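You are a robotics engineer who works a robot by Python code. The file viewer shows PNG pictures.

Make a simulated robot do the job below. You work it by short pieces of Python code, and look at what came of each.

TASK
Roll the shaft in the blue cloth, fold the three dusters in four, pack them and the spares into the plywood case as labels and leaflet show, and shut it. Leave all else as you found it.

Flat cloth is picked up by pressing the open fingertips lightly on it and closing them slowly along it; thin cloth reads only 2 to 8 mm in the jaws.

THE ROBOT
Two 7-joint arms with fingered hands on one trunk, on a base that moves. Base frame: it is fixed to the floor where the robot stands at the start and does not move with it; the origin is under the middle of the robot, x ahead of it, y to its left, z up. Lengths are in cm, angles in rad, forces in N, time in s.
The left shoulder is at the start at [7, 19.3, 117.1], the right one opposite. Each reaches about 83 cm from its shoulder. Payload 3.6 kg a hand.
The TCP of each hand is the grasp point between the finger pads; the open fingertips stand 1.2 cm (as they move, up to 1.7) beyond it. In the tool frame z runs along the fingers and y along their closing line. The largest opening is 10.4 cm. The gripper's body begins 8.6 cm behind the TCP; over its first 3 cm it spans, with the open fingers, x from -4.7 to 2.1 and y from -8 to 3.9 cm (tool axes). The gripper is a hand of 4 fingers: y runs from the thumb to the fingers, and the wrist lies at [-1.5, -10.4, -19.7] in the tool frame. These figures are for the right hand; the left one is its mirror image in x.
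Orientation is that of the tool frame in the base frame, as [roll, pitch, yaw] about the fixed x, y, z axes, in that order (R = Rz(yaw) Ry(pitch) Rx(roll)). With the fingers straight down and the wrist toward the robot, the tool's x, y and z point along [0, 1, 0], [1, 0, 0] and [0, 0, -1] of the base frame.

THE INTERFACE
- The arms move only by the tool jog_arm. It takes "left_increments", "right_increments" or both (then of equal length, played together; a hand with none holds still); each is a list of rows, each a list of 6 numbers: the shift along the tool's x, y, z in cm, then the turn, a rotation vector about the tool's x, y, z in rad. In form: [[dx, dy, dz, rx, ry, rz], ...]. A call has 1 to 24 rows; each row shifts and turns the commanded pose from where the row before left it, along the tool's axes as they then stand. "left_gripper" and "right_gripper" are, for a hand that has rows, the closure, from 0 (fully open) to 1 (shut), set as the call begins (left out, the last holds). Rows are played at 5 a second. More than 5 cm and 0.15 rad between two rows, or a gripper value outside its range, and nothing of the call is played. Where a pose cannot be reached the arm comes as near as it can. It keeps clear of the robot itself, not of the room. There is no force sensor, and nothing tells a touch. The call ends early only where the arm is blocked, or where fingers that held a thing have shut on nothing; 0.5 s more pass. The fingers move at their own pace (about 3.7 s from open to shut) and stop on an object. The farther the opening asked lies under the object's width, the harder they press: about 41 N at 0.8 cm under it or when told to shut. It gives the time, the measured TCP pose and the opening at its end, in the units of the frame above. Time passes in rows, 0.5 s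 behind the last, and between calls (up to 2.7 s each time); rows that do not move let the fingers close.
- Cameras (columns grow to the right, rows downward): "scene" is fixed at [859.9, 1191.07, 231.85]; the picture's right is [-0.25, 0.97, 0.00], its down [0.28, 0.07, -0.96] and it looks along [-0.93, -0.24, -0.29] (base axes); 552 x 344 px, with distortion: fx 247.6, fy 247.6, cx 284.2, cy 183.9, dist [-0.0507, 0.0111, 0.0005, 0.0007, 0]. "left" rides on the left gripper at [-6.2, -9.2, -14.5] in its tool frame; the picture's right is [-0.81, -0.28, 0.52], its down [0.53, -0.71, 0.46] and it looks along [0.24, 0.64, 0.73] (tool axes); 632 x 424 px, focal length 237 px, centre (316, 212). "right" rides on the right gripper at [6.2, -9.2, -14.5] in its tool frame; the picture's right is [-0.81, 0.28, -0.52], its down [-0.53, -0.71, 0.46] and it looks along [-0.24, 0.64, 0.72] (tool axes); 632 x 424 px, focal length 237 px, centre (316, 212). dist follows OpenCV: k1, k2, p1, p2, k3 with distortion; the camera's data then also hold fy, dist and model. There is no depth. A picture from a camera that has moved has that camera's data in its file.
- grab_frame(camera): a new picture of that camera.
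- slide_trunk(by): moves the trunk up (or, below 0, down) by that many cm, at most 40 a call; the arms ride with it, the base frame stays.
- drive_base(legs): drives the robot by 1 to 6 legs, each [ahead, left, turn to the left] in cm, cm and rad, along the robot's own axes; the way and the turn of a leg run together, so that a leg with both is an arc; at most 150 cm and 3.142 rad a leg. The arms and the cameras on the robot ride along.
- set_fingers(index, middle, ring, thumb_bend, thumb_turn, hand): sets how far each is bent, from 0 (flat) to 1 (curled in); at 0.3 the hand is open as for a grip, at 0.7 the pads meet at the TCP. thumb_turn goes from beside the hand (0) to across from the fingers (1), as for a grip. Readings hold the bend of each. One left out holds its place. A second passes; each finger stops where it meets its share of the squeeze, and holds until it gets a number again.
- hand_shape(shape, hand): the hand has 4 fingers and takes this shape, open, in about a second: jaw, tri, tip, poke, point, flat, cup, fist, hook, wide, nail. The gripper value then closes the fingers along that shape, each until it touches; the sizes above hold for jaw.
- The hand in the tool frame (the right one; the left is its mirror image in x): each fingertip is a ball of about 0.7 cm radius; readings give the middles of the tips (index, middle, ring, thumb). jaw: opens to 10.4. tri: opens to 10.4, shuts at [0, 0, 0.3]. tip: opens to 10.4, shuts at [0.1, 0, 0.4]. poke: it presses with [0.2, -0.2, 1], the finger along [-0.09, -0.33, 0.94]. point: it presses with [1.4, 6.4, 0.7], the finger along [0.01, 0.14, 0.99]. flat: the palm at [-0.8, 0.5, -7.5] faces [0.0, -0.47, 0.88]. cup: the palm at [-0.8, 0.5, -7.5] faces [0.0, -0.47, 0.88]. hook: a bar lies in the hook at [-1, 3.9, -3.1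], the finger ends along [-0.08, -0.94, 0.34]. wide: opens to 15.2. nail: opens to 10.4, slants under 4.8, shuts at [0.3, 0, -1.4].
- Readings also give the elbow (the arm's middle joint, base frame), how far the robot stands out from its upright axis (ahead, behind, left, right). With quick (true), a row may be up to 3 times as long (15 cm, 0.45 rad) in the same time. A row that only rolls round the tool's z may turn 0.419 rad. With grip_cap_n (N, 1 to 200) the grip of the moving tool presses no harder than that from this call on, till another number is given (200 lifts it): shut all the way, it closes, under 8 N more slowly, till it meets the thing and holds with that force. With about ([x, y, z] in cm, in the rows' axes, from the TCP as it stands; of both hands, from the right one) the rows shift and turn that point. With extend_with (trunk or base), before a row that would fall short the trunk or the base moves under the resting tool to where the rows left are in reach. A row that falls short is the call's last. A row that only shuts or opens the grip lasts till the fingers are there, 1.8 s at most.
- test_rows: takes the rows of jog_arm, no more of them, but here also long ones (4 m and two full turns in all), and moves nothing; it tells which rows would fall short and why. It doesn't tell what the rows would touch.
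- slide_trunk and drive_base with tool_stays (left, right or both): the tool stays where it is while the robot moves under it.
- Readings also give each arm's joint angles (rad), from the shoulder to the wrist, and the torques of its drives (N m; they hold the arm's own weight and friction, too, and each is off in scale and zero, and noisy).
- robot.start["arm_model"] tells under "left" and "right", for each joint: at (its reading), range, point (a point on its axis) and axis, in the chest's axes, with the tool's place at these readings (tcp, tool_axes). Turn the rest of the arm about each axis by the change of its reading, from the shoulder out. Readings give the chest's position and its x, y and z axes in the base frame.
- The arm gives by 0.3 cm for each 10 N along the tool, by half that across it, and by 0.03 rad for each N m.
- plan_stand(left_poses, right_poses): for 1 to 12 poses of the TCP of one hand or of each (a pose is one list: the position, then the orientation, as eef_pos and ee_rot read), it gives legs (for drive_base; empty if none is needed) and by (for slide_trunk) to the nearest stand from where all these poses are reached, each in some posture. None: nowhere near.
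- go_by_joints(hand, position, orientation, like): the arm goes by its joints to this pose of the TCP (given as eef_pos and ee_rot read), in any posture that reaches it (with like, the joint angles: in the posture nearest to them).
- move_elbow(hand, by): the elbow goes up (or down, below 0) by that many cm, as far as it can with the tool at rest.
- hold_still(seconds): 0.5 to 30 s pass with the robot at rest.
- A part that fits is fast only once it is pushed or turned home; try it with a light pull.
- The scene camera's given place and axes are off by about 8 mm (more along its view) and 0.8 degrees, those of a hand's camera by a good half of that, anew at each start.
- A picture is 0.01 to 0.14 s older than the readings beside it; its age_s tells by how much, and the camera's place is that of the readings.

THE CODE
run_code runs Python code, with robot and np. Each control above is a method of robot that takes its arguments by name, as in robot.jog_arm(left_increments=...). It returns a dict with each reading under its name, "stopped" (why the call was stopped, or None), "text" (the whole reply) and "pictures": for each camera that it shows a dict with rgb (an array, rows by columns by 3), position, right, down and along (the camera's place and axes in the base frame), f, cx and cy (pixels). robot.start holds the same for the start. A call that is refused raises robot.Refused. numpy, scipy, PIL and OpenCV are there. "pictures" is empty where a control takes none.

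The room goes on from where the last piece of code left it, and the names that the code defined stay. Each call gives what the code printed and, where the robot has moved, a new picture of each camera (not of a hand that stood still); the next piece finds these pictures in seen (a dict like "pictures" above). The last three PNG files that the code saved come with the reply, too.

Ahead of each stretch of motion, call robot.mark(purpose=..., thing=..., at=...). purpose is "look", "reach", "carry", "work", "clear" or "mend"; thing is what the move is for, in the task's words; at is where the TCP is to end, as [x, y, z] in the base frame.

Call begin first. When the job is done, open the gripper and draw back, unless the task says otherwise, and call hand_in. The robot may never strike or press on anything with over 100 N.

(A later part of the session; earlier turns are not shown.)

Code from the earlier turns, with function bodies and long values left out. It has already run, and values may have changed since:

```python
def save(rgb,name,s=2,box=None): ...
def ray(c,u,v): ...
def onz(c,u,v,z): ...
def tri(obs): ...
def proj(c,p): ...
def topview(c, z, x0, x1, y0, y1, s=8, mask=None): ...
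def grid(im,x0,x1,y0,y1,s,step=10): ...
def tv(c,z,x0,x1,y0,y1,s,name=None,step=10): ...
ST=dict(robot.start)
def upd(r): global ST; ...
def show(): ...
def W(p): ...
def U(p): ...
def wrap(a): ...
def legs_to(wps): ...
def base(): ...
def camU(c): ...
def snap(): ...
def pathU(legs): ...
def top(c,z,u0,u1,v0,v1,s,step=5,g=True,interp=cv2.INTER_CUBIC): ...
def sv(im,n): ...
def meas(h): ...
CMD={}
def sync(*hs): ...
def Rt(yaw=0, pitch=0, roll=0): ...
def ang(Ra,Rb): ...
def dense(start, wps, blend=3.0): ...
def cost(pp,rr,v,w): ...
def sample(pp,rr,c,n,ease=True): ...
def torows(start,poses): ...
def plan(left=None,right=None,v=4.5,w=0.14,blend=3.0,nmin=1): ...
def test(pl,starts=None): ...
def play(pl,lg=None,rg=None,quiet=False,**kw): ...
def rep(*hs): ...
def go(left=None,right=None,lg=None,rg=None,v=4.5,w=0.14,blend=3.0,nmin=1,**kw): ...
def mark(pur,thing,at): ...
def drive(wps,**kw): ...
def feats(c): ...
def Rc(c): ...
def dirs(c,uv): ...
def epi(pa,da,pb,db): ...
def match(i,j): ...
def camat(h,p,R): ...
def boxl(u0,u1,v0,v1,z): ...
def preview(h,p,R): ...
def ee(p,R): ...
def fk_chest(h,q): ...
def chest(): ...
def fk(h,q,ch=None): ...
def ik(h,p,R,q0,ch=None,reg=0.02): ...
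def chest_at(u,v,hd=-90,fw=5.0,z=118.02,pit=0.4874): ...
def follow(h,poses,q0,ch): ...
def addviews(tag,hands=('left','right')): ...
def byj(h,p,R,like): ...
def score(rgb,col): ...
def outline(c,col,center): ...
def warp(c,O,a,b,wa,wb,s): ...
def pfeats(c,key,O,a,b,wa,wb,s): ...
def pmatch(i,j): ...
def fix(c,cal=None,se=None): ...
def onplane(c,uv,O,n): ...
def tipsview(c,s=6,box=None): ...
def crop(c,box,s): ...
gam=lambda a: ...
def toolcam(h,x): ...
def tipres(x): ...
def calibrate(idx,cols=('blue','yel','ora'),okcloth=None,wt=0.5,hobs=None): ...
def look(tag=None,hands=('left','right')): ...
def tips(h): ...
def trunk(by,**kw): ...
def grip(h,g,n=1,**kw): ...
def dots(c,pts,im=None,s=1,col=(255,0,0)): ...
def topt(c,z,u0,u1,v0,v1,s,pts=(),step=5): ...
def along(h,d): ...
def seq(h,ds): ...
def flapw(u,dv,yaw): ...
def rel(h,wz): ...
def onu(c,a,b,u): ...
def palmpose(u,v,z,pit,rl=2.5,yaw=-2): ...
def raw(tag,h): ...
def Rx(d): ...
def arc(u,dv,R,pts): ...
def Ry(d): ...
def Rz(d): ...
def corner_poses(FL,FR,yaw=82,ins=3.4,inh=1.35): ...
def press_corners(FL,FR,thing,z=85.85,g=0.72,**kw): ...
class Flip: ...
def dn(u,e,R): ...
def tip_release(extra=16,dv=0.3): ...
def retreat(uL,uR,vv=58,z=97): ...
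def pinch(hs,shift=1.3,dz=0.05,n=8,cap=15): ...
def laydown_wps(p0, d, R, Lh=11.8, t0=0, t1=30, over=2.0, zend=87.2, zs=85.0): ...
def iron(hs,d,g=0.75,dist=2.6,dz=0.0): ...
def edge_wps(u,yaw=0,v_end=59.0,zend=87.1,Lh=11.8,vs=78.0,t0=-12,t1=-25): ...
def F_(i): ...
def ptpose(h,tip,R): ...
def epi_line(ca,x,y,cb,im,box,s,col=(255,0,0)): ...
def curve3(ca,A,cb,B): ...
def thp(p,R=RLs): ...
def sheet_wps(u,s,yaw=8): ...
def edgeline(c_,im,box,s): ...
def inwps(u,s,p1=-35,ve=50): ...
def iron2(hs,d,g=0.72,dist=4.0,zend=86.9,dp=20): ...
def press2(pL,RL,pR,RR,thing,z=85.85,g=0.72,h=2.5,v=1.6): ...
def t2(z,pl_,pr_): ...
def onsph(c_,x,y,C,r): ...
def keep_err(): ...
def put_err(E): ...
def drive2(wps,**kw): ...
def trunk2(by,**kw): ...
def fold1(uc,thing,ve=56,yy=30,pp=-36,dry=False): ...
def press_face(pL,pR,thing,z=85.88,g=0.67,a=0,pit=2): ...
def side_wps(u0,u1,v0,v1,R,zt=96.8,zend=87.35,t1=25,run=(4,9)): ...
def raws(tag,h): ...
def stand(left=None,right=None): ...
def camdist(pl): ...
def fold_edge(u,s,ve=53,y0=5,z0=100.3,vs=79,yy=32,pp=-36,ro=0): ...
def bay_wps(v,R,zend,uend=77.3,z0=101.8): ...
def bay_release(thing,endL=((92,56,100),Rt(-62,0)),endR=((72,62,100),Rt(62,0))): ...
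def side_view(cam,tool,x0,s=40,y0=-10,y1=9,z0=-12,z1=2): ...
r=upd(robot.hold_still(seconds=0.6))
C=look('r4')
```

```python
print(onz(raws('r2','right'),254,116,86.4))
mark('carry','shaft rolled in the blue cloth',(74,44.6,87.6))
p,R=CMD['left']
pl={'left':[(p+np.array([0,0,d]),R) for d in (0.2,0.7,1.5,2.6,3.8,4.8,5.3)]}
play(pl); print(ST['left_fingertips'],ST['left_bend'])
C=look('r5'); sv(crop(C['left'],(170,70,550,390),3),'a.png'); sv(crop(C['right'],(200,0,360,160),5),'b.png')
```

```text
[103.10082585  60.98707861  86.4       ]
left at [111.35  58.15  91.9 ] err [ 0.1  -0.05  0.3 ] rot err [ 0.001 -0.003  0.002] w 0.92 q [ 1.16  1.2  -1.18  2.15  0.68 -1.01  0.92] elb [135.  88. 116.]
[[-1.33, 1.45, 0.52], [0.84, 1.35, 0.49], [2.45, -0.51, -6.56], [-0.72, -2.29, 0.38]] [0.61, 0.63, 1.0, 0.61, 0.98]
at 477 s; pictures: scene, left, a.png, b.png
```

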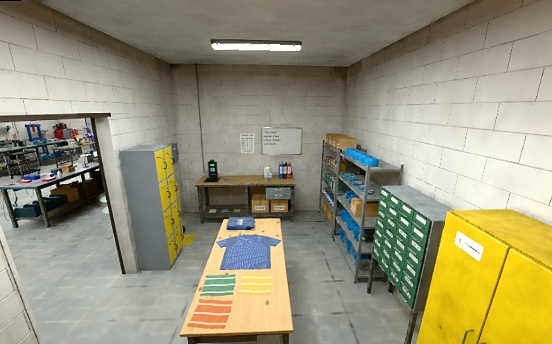

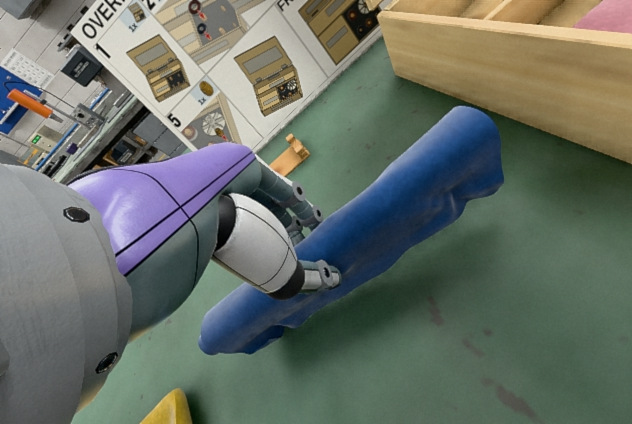

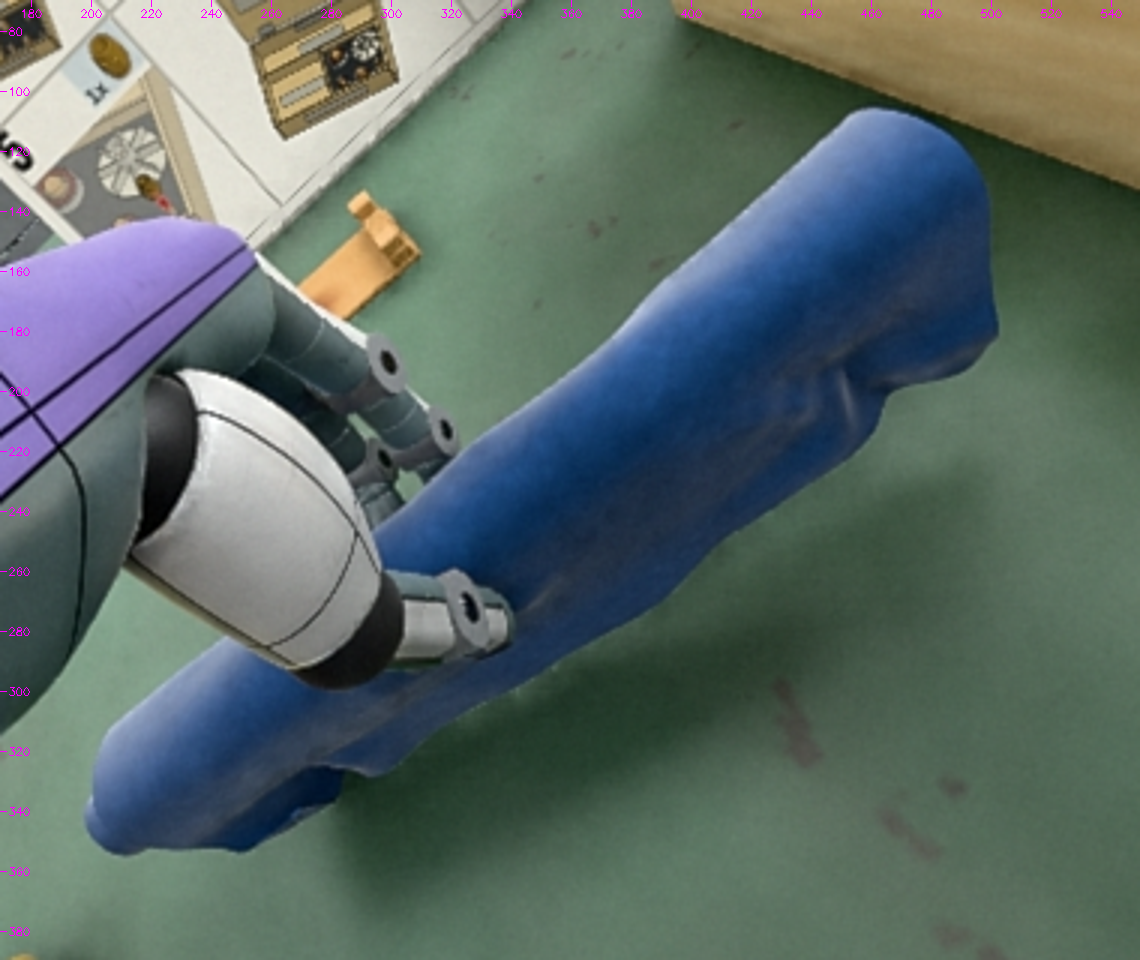

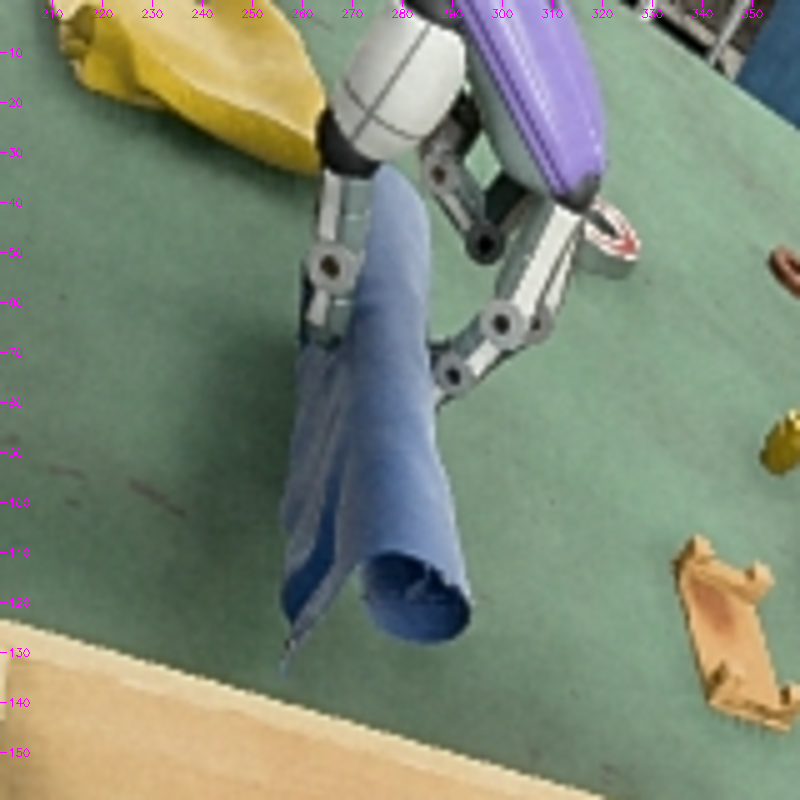

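```python
cL,cR=C['left'],C['right']
print(cL['position'],cR['position'])
for a in [(470,108),(478,112),(486,118),(493,126)]:
    print(a,tri([(cL,*a),(cR,281,110)]))
print('tail corner',tri([(cL,502,180),(cR,256,134)]))
for a in [(200,343),(202,325),(207,314)]: print('left end',a,tri([(cL,*a),(cR,278,33)]))
sv(topt(cL,91.9,92,130,48,70,22,tips('left')),'a.png');sv(topt(cR,91.9,92,130,48,70,22,tips('left')),'b.png')
```

```text
[106.58092944  68.50371427 106.20127664] [ 67.50586449  71.6466746  114.77820246]
(470, 108) (array([97.5 , 59.19, 93.69]), [0.31, 0.31])
(478, 112) (array([97.4 , 59.42, 93.6 ]), [0.06, 0.06])
(486, 118) (array([97.37, 59.67, 93.46]), [0.22, 0.22])
(493, 126) (array([97.42, 59.92, 93.27]), [0.53, 0.53])
tail corner (array([97.3 , 61.23, 87.8 ]), [0.08, 0.08])
left end (200, 343) (array([124.47,  57.17,  91.43]), [0.42, 0.42])
left end (202, 325) (array([122.22,  57.4 ,  92.66]), [0.06, 0.06])
left end (207, 314) (array([120.5 ,  57.75,  93.47]), [0.21, 0.21])
at 477 s; pictures: a.png, b.png
```

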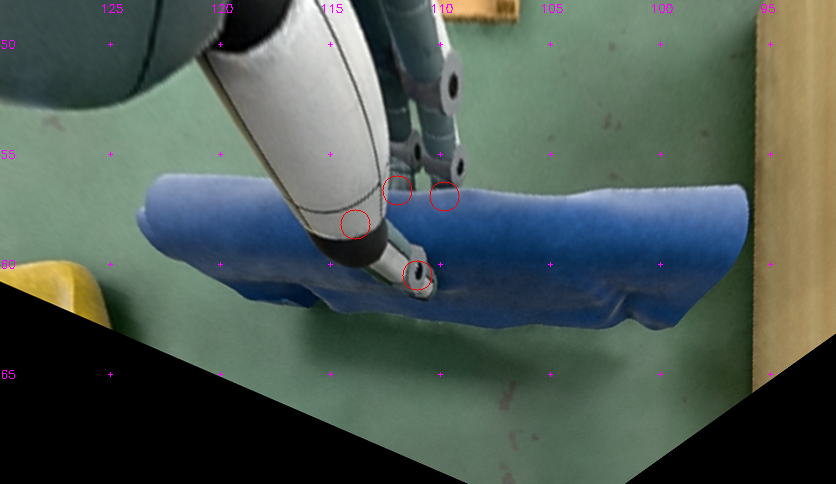

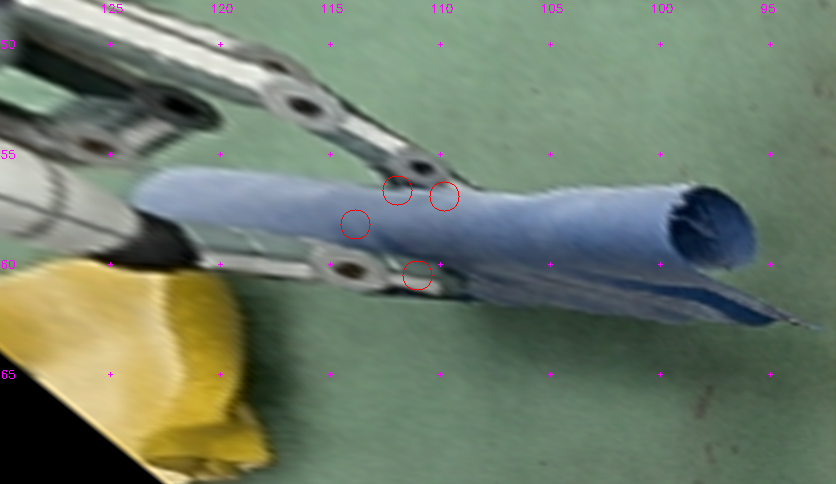

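```python
T=meas('left')
sv(side_view(cR,T,-1.3,s=40,y0=-10,y1=9,z0=-14,z1=7),'a.png')
sv(cR['rgb'],'b.png')
```

```text
at 477 s; pictures: a.png, b.png
```

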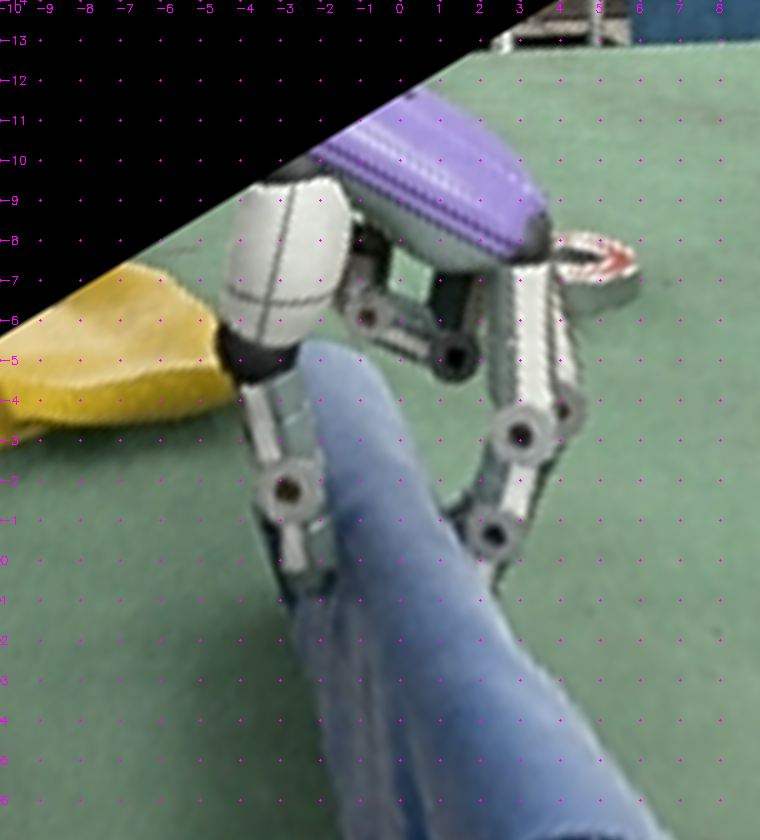

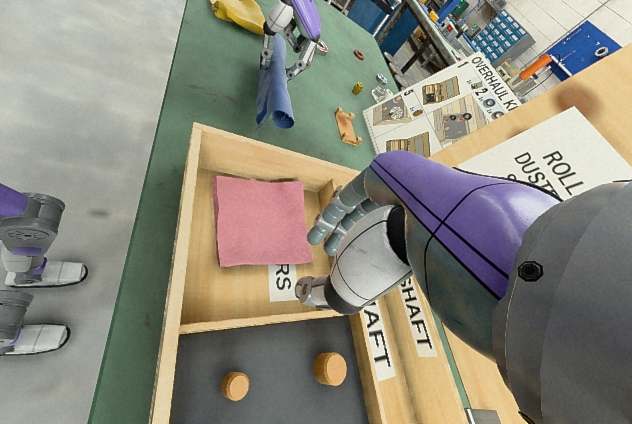

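```python
RB=lambda pit: Rx(-pit)@Ry(-1.0)@Rt(-7,0)
print(RB(20)[:,2])
pl=plan(left=[((109.5,57,99.8),RB(4)),((88,49,100.8),RB(16)),((74,44.3,100.0),RB(25)),((72,43.7,95.5),RB(27))],right=[((62,63,103),Rt(55,0)),((50,60,103),Rt(45,0))],v=3.0,blend=4)
t=test(pl); print(t,camdist(pl),len(pl['left']))
pl2={'left':[((np.array([72,43.7,95.5])),RB(27)),(np.array([72,43.4,90.8]),RB(26)),(np.array([72,45.1,87.5]),RB(5))]}
print(test(pl2))
```

```text
[ 0.01745241 -0.34196805 -0.9395495 ]
every row is in reach
left fingertips at the last pose, as now bent (base frame): [[53.1, 62.7, 95.6], [55.1, 63.3, 95.8], [55.2, 68.3, 101.4], [53.0, 66.2, 94.1]]
right fingertips at the last pose, as now bent (base frame): [[30.1, 72.8, 102.8], [29.3, 71.3, 102.8], [28.5, 69.8, 103.2], [26.0, 74.1, 102.9]] 24.613280100385786 18
left hand would fall short: row 1, 2, 3 (row 1: the arm would meet the other arm; short by 6.3 cm and 0.07 rad; the last pose is in reach with the trunk moved by -5.0 cm; with extend_with the robot looks for a place from which the rows are in reach)
left fingertips at the last pose, as now bent (base frame): [[52.7, 64.2, 87.1], [54.7, 64.7, 87.2], [55.6, 67.4, 94.1], [52.5, 68.0, 86.9]]
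at 479 s; pictures: scene
```

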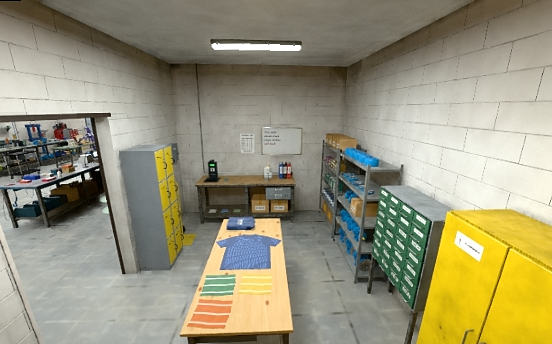

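```python
play(pl); print(ST['left_fingertips'])
C=look('r6'); sv(C['left']['rgb'],'a.png'); sv(C['right']['rgb'],'b.png')
sv(np.vstack([topt(C['left'],92.7,44,92,34,56,20,tips('left')),topt(C['left'],90.3,44,92,34,56,20,tips('left'))]),'c.png')
pl2={'left':[(np.array([72,43.4,90.8]),RB(26)),(np.array([72,45.1,87.5]),RB(5))]}
print(test(pl2))
```

```text
left at [72.09 43.39 95.46] err [ 0.09 -0.31 -0.04] rot err [ 0.002 -0.006 -0.   ] w 0.89 q [ 1.46 -0.09 -1.51  1.25  0.   -1.28  1.4 ] elb [102.  71. 111.]
right at [ 50.2   60.08 103.21] err [0.2  0.08 0.21] rot err [-0.     0.003 -0.01 ] w 2.62 q [ 1.14  1.55 -0.85  1.8   1.92 -0.98 -0.65] elb [ 38.  95. 124.]
[[-1.33, 1.45, 0.52], [0.84, 1.35, 0.49], [2.45, -0.51, -6.56], [-0.61, -2.31, 0.43]]
every row is in reach
left fingertips at the last pose, as now bent (base frame): [[52.7, 64.1, 87.1], [54.7, 64.7, 87.2], [55.6, 67.4, 94.1], [52.6, 68.0, 86.9]]
at 485 s; pictures: scene, right, left, a.png, b.png, c.png
```

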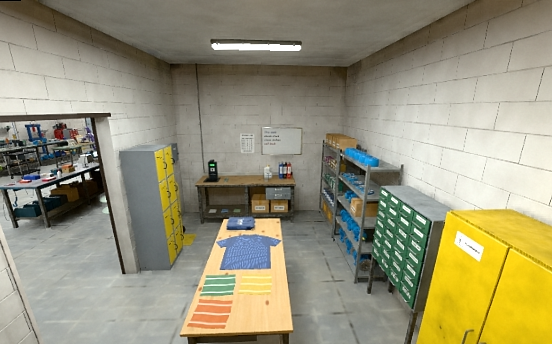

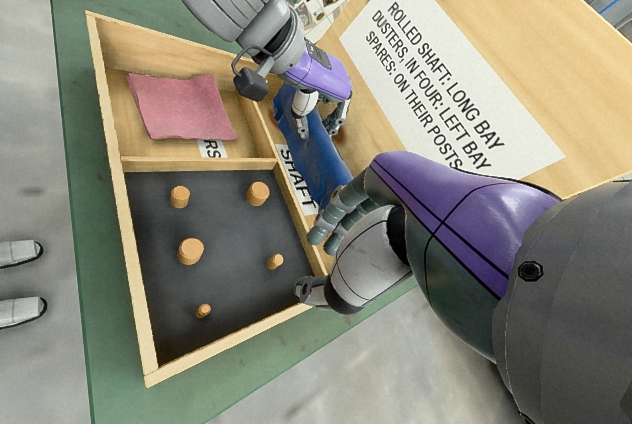

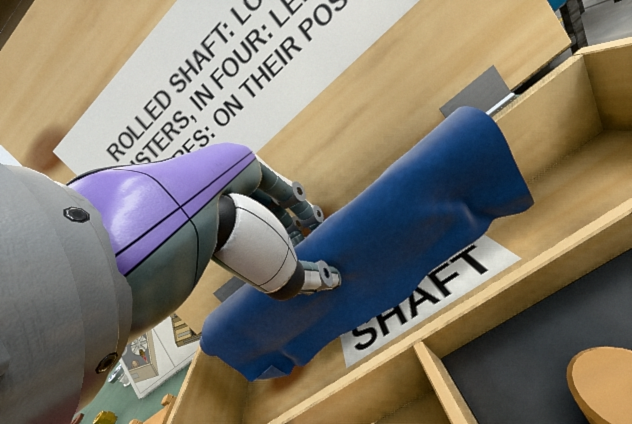

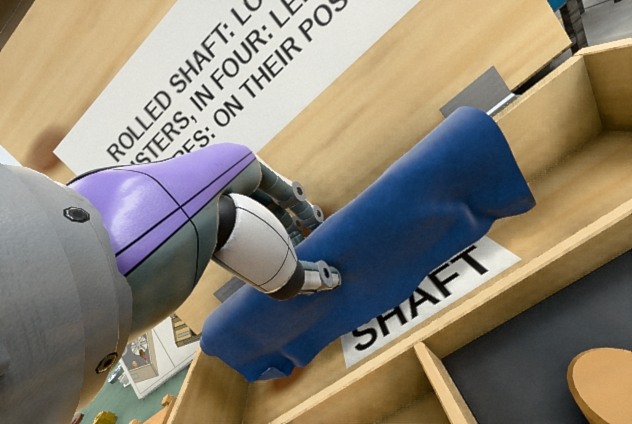

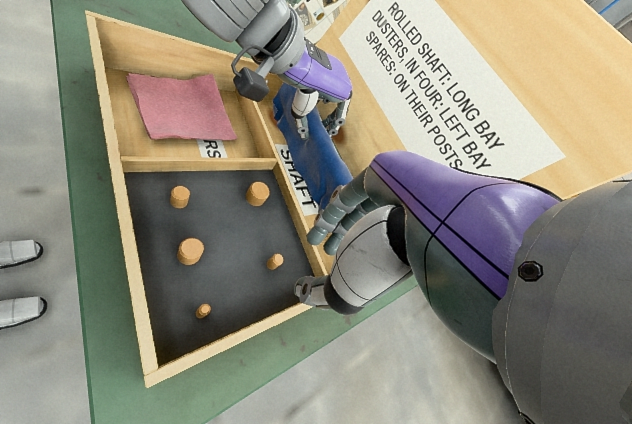

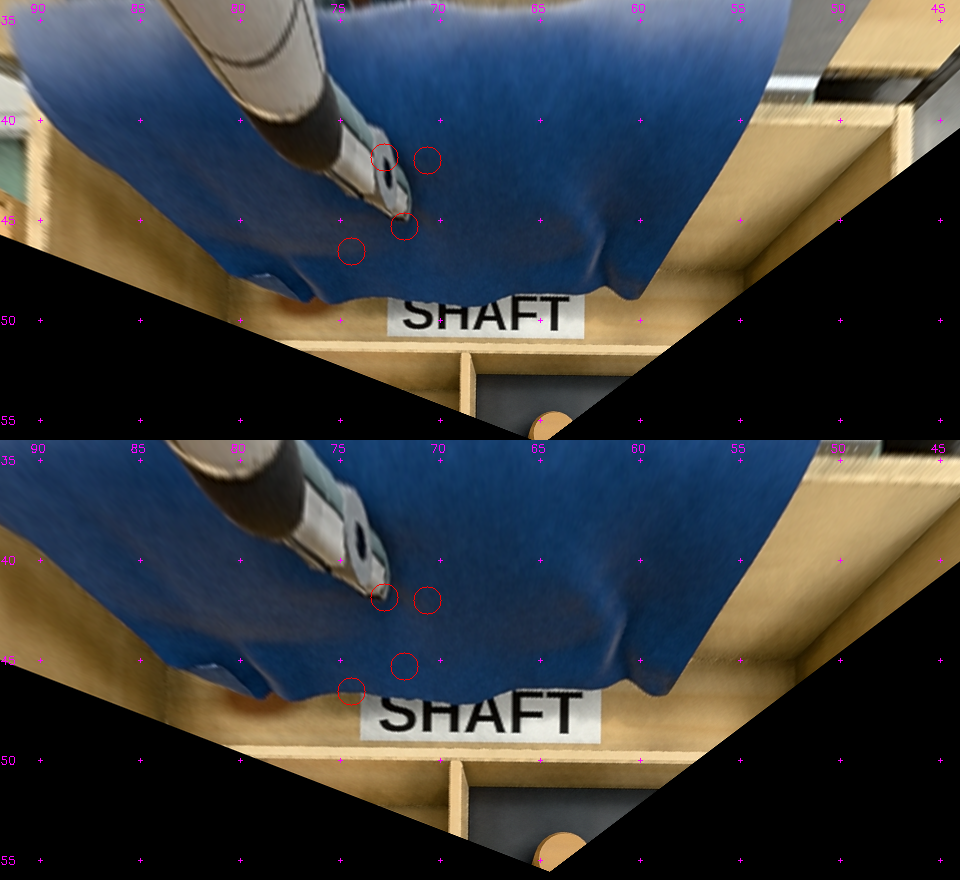

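```python
pl=plan(left=[((72,43.7,90.6),RB(26)),((72,44.6,88.8),RB(14)),((72,45.35,87.5),RB(5))],v=1.2,w=0.07,blend=1.0); print(len(pl['left']),test(pl))
play(pl); print(ST['left_fingertips'])
C=look('r7'); sv(C['left']['rgb'],'a.png'); sv(crop(C['right'],(220,40,400,260),4),'b.png')
```

```text
10 every row is in reach
left fingertips at the last pose, as now bent (base frame): [[52.6, 64.4, 87.1], [54.6, 64.9, 87.2], [55.5, 67.6, 94.1], [52.5, 68.2, 86.9]]
left at [72.16 45.03 87.59] err [ 0.16 -0.32  0.09] rot err [-0.    -0.009  0.005] w 0.9 q [ 1.45 -0.18 -1.49  0.94  0.4  -1.13  1.21] elb [ 99.  71. 112.]
[[-1.33, 1.45, 0.52], [0.84, 1.35, 0.49], [2.45, -0.51, -6.56], [-0.61, -2.31, 0.43]]
at 491 s; pictures: scene, left, a.png, b.png
```

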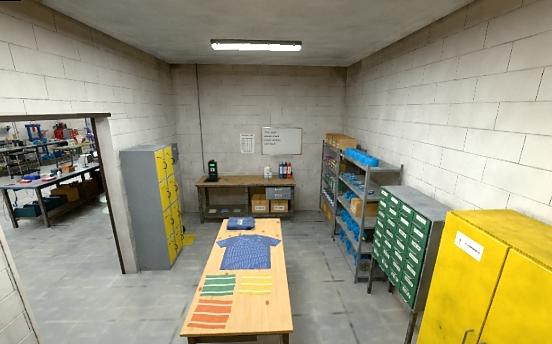

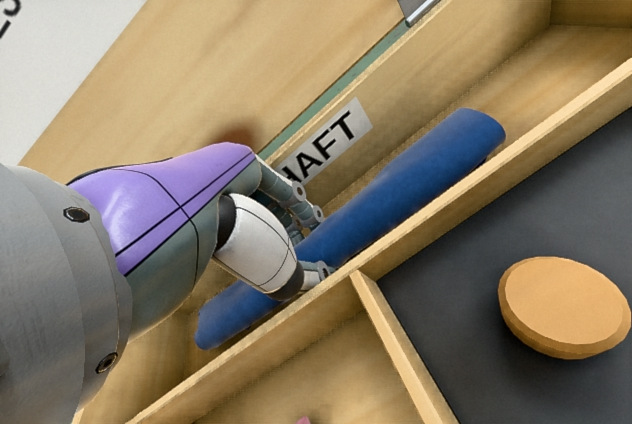

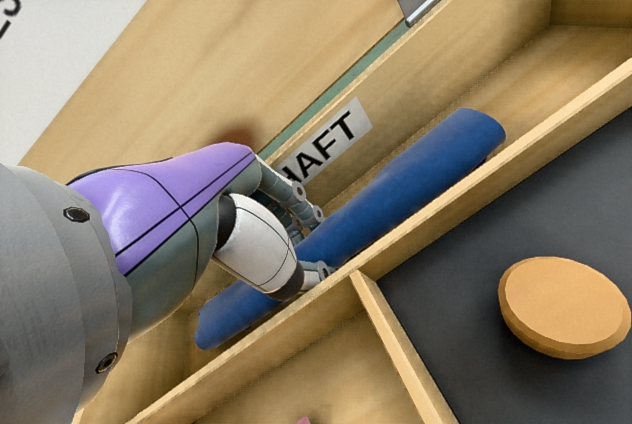

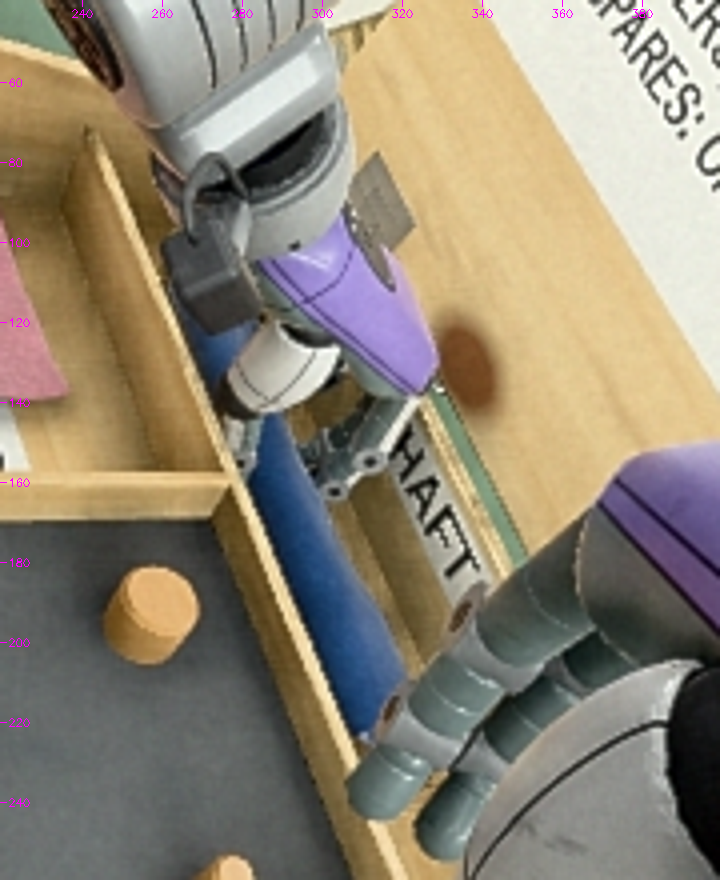

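```python
mark('clear','shaft rolled in the blue cloth',(72,45.5,96))
p,R=CMD['left']
play({'left':[(p+np.array(d),R) for d in ((0,0,-0.15),(0,0,-0.15),(0,0.05,-0.15),(0,0.1,-0.15),(0,0.1,-0.15))]},lg=0.69); print(ST['left_fingertips'])
C=look('r8'); sv(C['left']['rgb'],'a.png'); sv(crop(C['right'],(220,40,400,260),4),'b.png')
```

```text
left at [72.22 45.23 87.36] err [ 0.22 -0.22  0.01] rot err [ 0.017 -0.005  0.039] w 2.35 q [ 1.44 -0.19 -1.48  0.92  0.41 -1.15  1.23] elb [ 99.  72. 112.]
[[-0.85, 2.33, 0.43], [0.95, 1.9, 0.48], [2.46, -0.74, -5.45], [-0.37, -1.65, 0.3]]
at 494 s; pictures: scene, left, a.png, b.png
```

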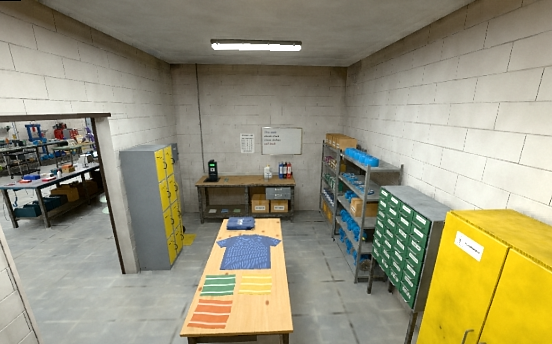

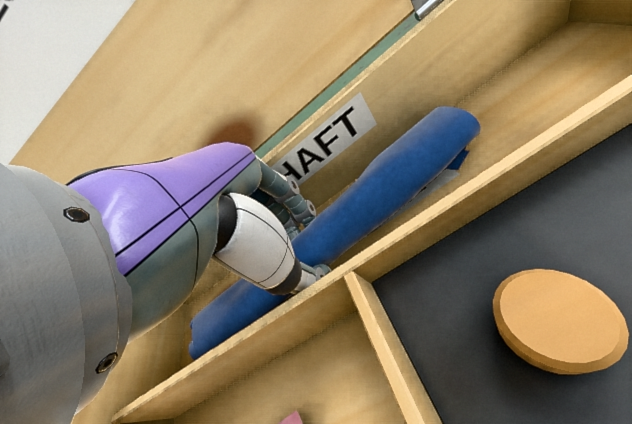

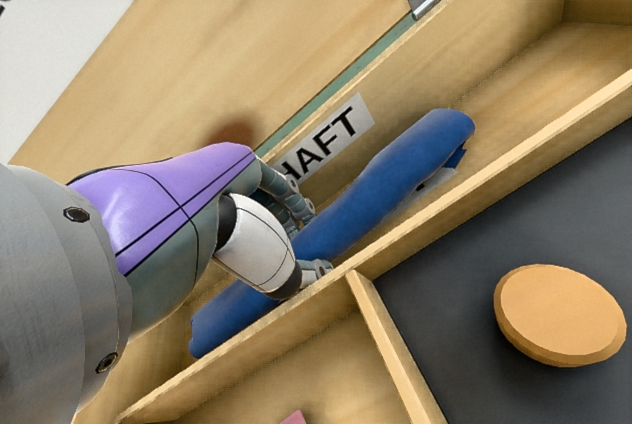

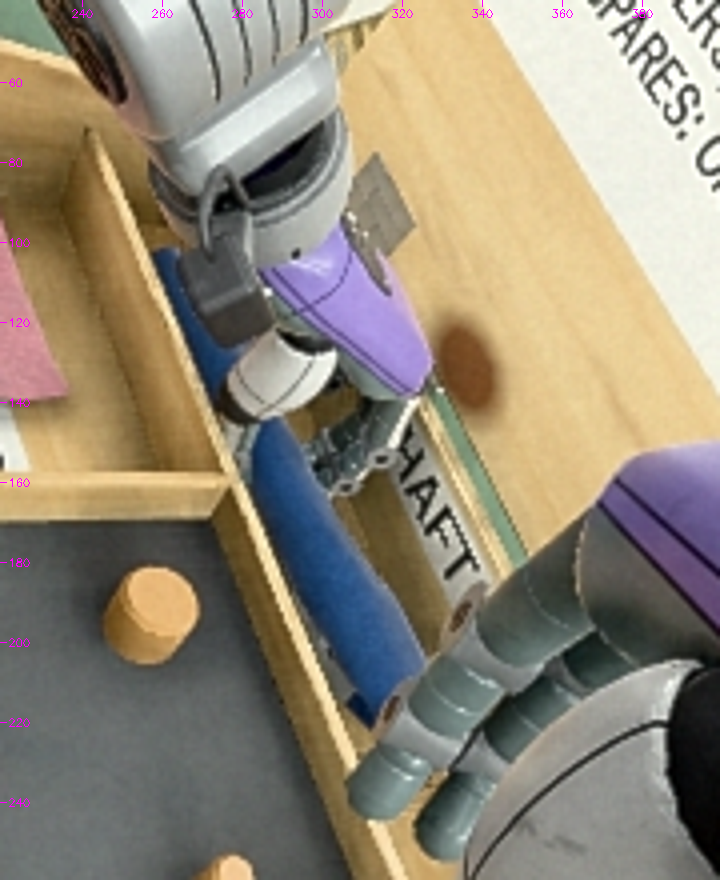

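```python
r=upd(robot.hold_still(seconds=0.5)); rep('left'); print(ST['left_fingertips'],ST['left_bend'],ST['left_joint torques']); print(tips('left').round(2))
C=look('r9'); sv(C['left']['rgb'],'a.png'); sv(crop(C['right'],(220,40,400,260),4),'b.png'); sv(topt(C['left'],87.6,44,92,34,56,20,tips('left')),'c.png')
```

```text
left at [72.16 45.21 87.42] err [ 0.16 -0.24  0.07] rot err [ 0.002 -0.007  0.008] w 1.43 q [ 1.44 -0.18 -1.49  0.94  0.4  -1.13  1.22] elb [ 99.  71. 112.]
[[-1.0, 1.05, 0.49], [0.89, 0.79, 0.52], [2.51, -0.77, -5.76], [-0.16, -3.0, 0.39]] [0.65, 0.68, 0.96, 0.55, 0.99] [14.78, -3.18, 4.69, 2.13, -0.58, 0.0, 0.0]
[[71.06 44.24 86.98]
 [72.97 44.28 87.  ]
 [74.59 46.18 93.18]
 [72.36 48.16 86.78]]
at 499 s; pictures: scene, left, a.png, b.png, c.png
```

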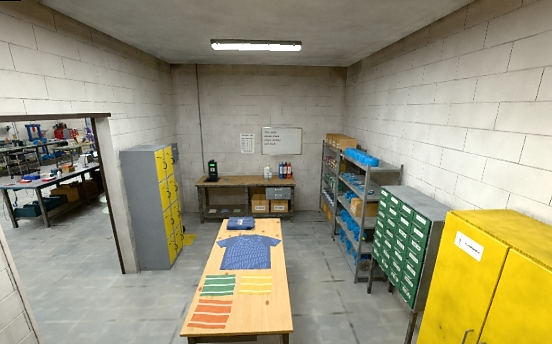

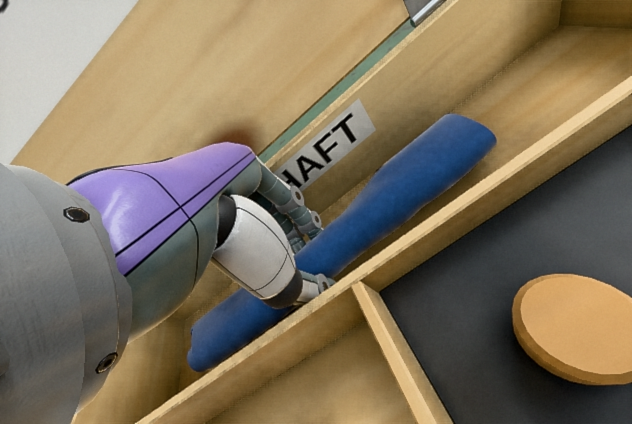

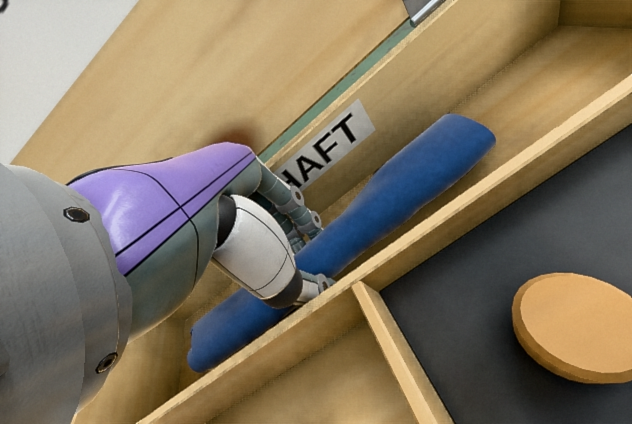

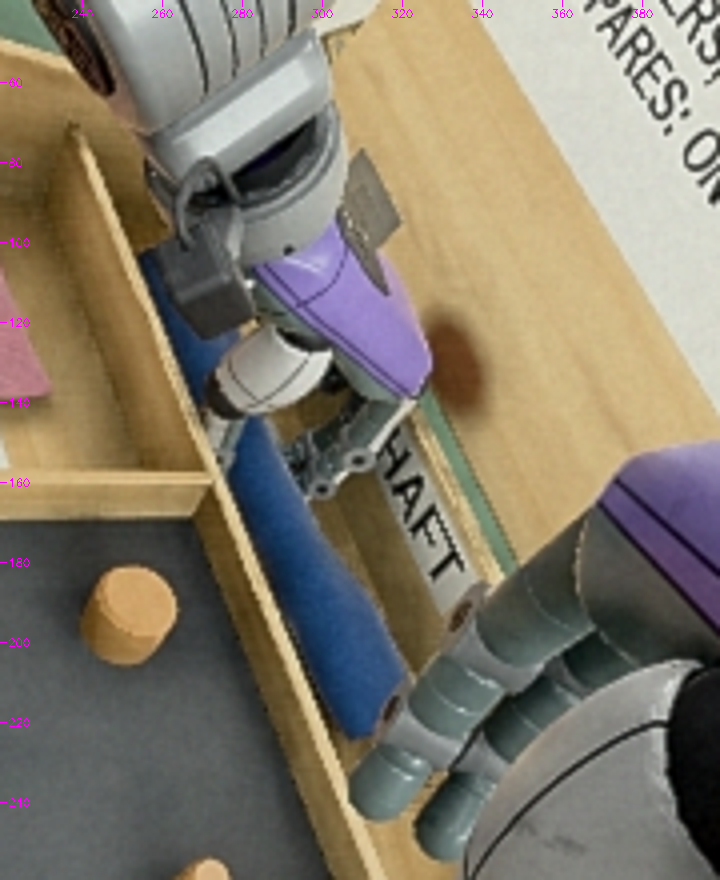

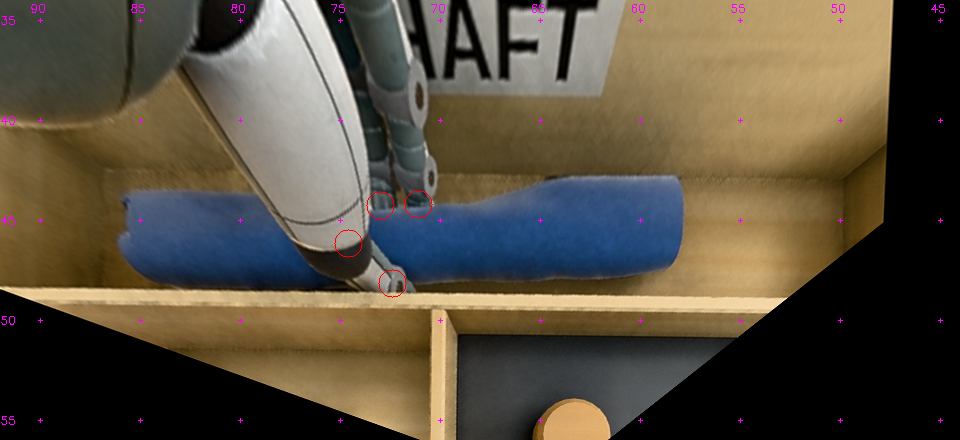

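```python
r=upd(robot.set_fingers(index=0.59,middle=0.59,thumb_bend=0.55,hand='left')); rep('left'); print(ST['left_fingertips'],ST['left_bend']); print(tips('left').round(2))
C=look('r10'); sv(C['left']['rgb'],'a.png'); sv(crop(C['right'],(220,40,400,260),4),'b.png')
```

```text
left at [71.98 45.44 87.32] err [-0.02 -0.01 -0.03] rot err [ 0.015 -0.007 -0.003] w 3.27 q [ 1.44 -0.18 -1.48  0.94  0.42 -1.13  1.2 ] elb [ 99.  71. 112.]
[[-0.53, 2.07, 0.36], [1.2, 1.27, 0.44], [2.51, -0.77, -5.76], [0.36, -2.55, 0.25]] [0.59, 0.66, 0.96, 0.58, 1.0]
[[71.2  43.43 87.09]
 [73.02 44.01 87.01]
 [74.42 46.31 93.09]
 [72.66 47.9  86.91]]
at 505 s; pictures: scene, left, a.png, b.png
```

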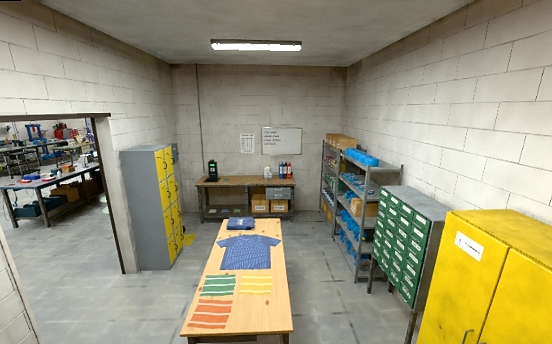

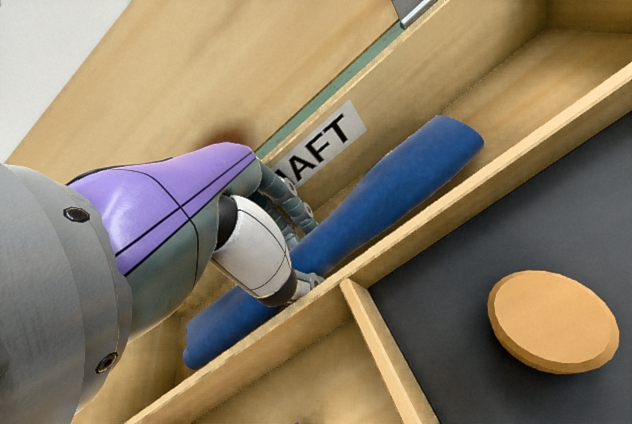

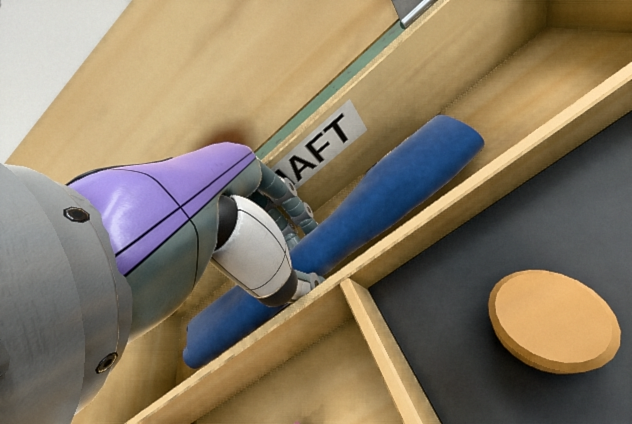

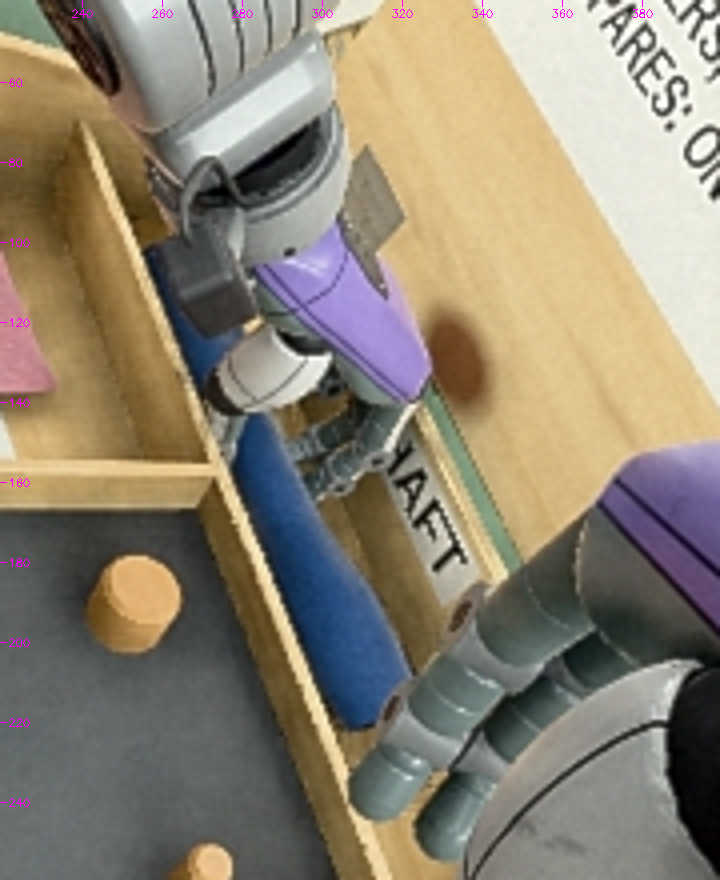

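```python
p,R=CMD['left']
play({'left':[(p+np.array(d),R) for d in ((0,0,0.15),(0,0,0.45),(0,0.05,0.9),(0,0.1,1.4),(0,0.15,1.9))]}); print(ST['left_fingertips'],ST['left_bend'])
C=look('r11'); sv(C['left']['rgb'],'a.png'); sv(crop(C['right'],(220,40,400,260),4),'b.png')
```

```text
left at [72.21 45.42 89.26] err [ 0.21 -0.18  0.01] rot err [-0.005 -0.003  0.009] w 2.98 q [ 1.46 -0.15 -1.47  1.01  0.4  -1.18  1.22] elb [100.  71. 112.]
[[-0.53, 2.07, 0.36], [0.93, 2.12, 0.38], [2.51, -0.77, -5.76], [0.22, -2.27, 0.21]] [0.59, 0.59, 0.96, 0.58, 1.0]
at 511 s; pictures: scene, left, a.png, b.png
```

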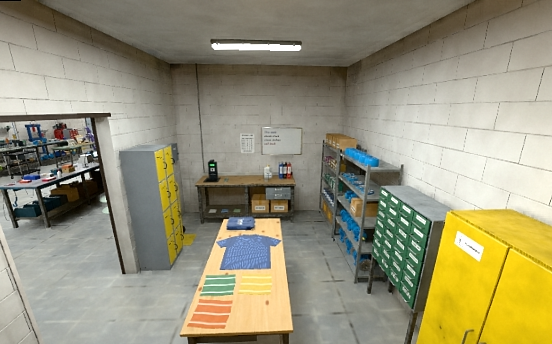

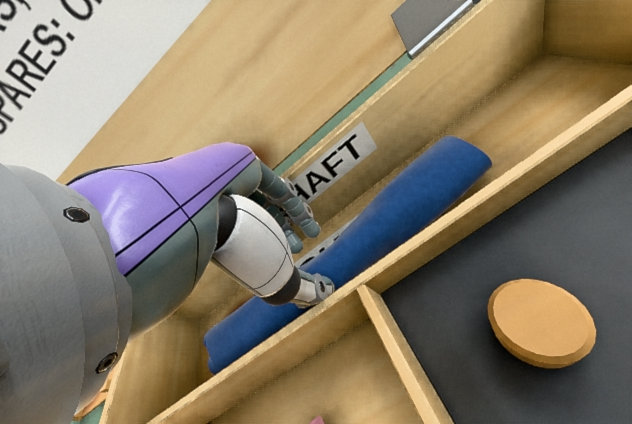

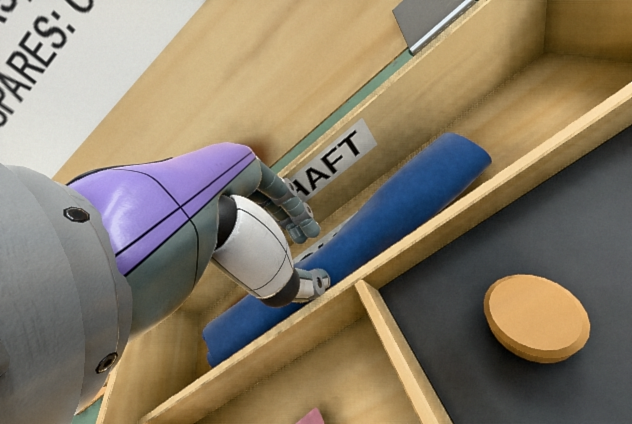

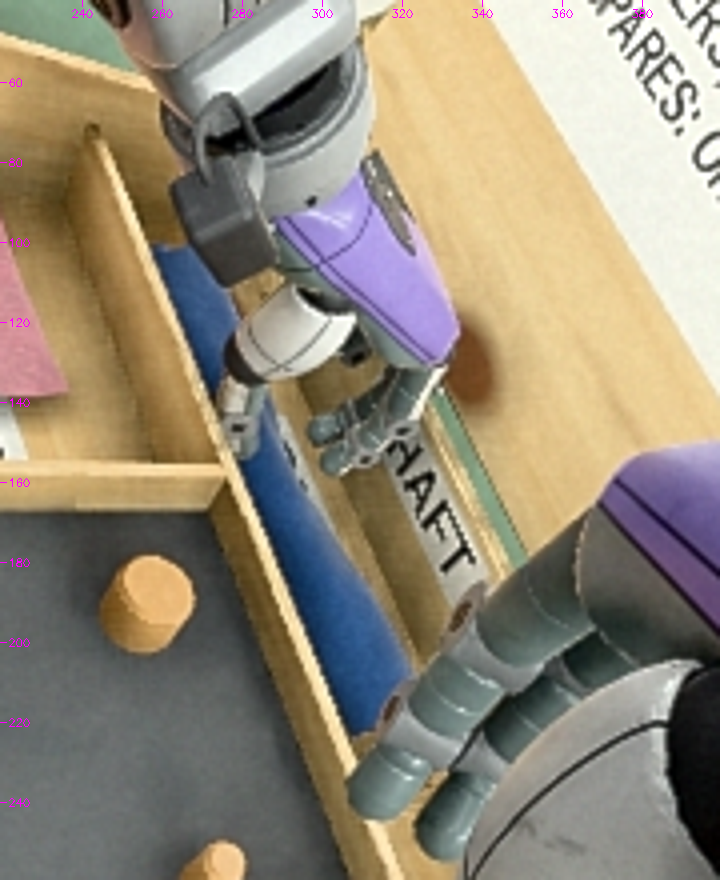

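```python
mark('clear','shaft rolled in the blue cloth',(84,54,101))
pl=plan(left=[((72,45.7,94.5),RB(8)),((84,54,101),Rt(-25,0))],v=3.0,blend=2.5); print(test(pl))
play(pl); print(ST['left_fingertips'],ST['left_bend'])
C=look('r12'); sv(C['left']['rgb'],'a.png'); sv(crop(C['right'],(220,40,400,260),4),'b.png'); sv(topt(C['left'],87.6,44,92,34,56,20),'c.png')
```

```text
every row is in reach
left fingertips at the last pose, as now bent (base frame): [[61.1, 76.2, 100.7], [62.5, 75.8, 100.8], [64.5, 78.7, 106.8], [62.4, 80.6, 100.9]]
left at [ 84.06  53.84 101.1 ] err [ 0.06 -0.16  0.1 ] rot err [-0.005 -0.003  0.006] w 3.44 q [ 1.64  0.43 -1.38  1.89  0.81 -1.36  1.01] elb [118.  70. 117.]
[[-0.53, 2.07, 0.36], [1.12, 2.08, 0.25], [2.51, -0.77, -5.76], [-0.02, -2.78, 0.31]] [0.59, 0.59, 0.96, 0.54, 1.0]
at 513 s; pictures: scene, left, a.png, b.png, c.png
```

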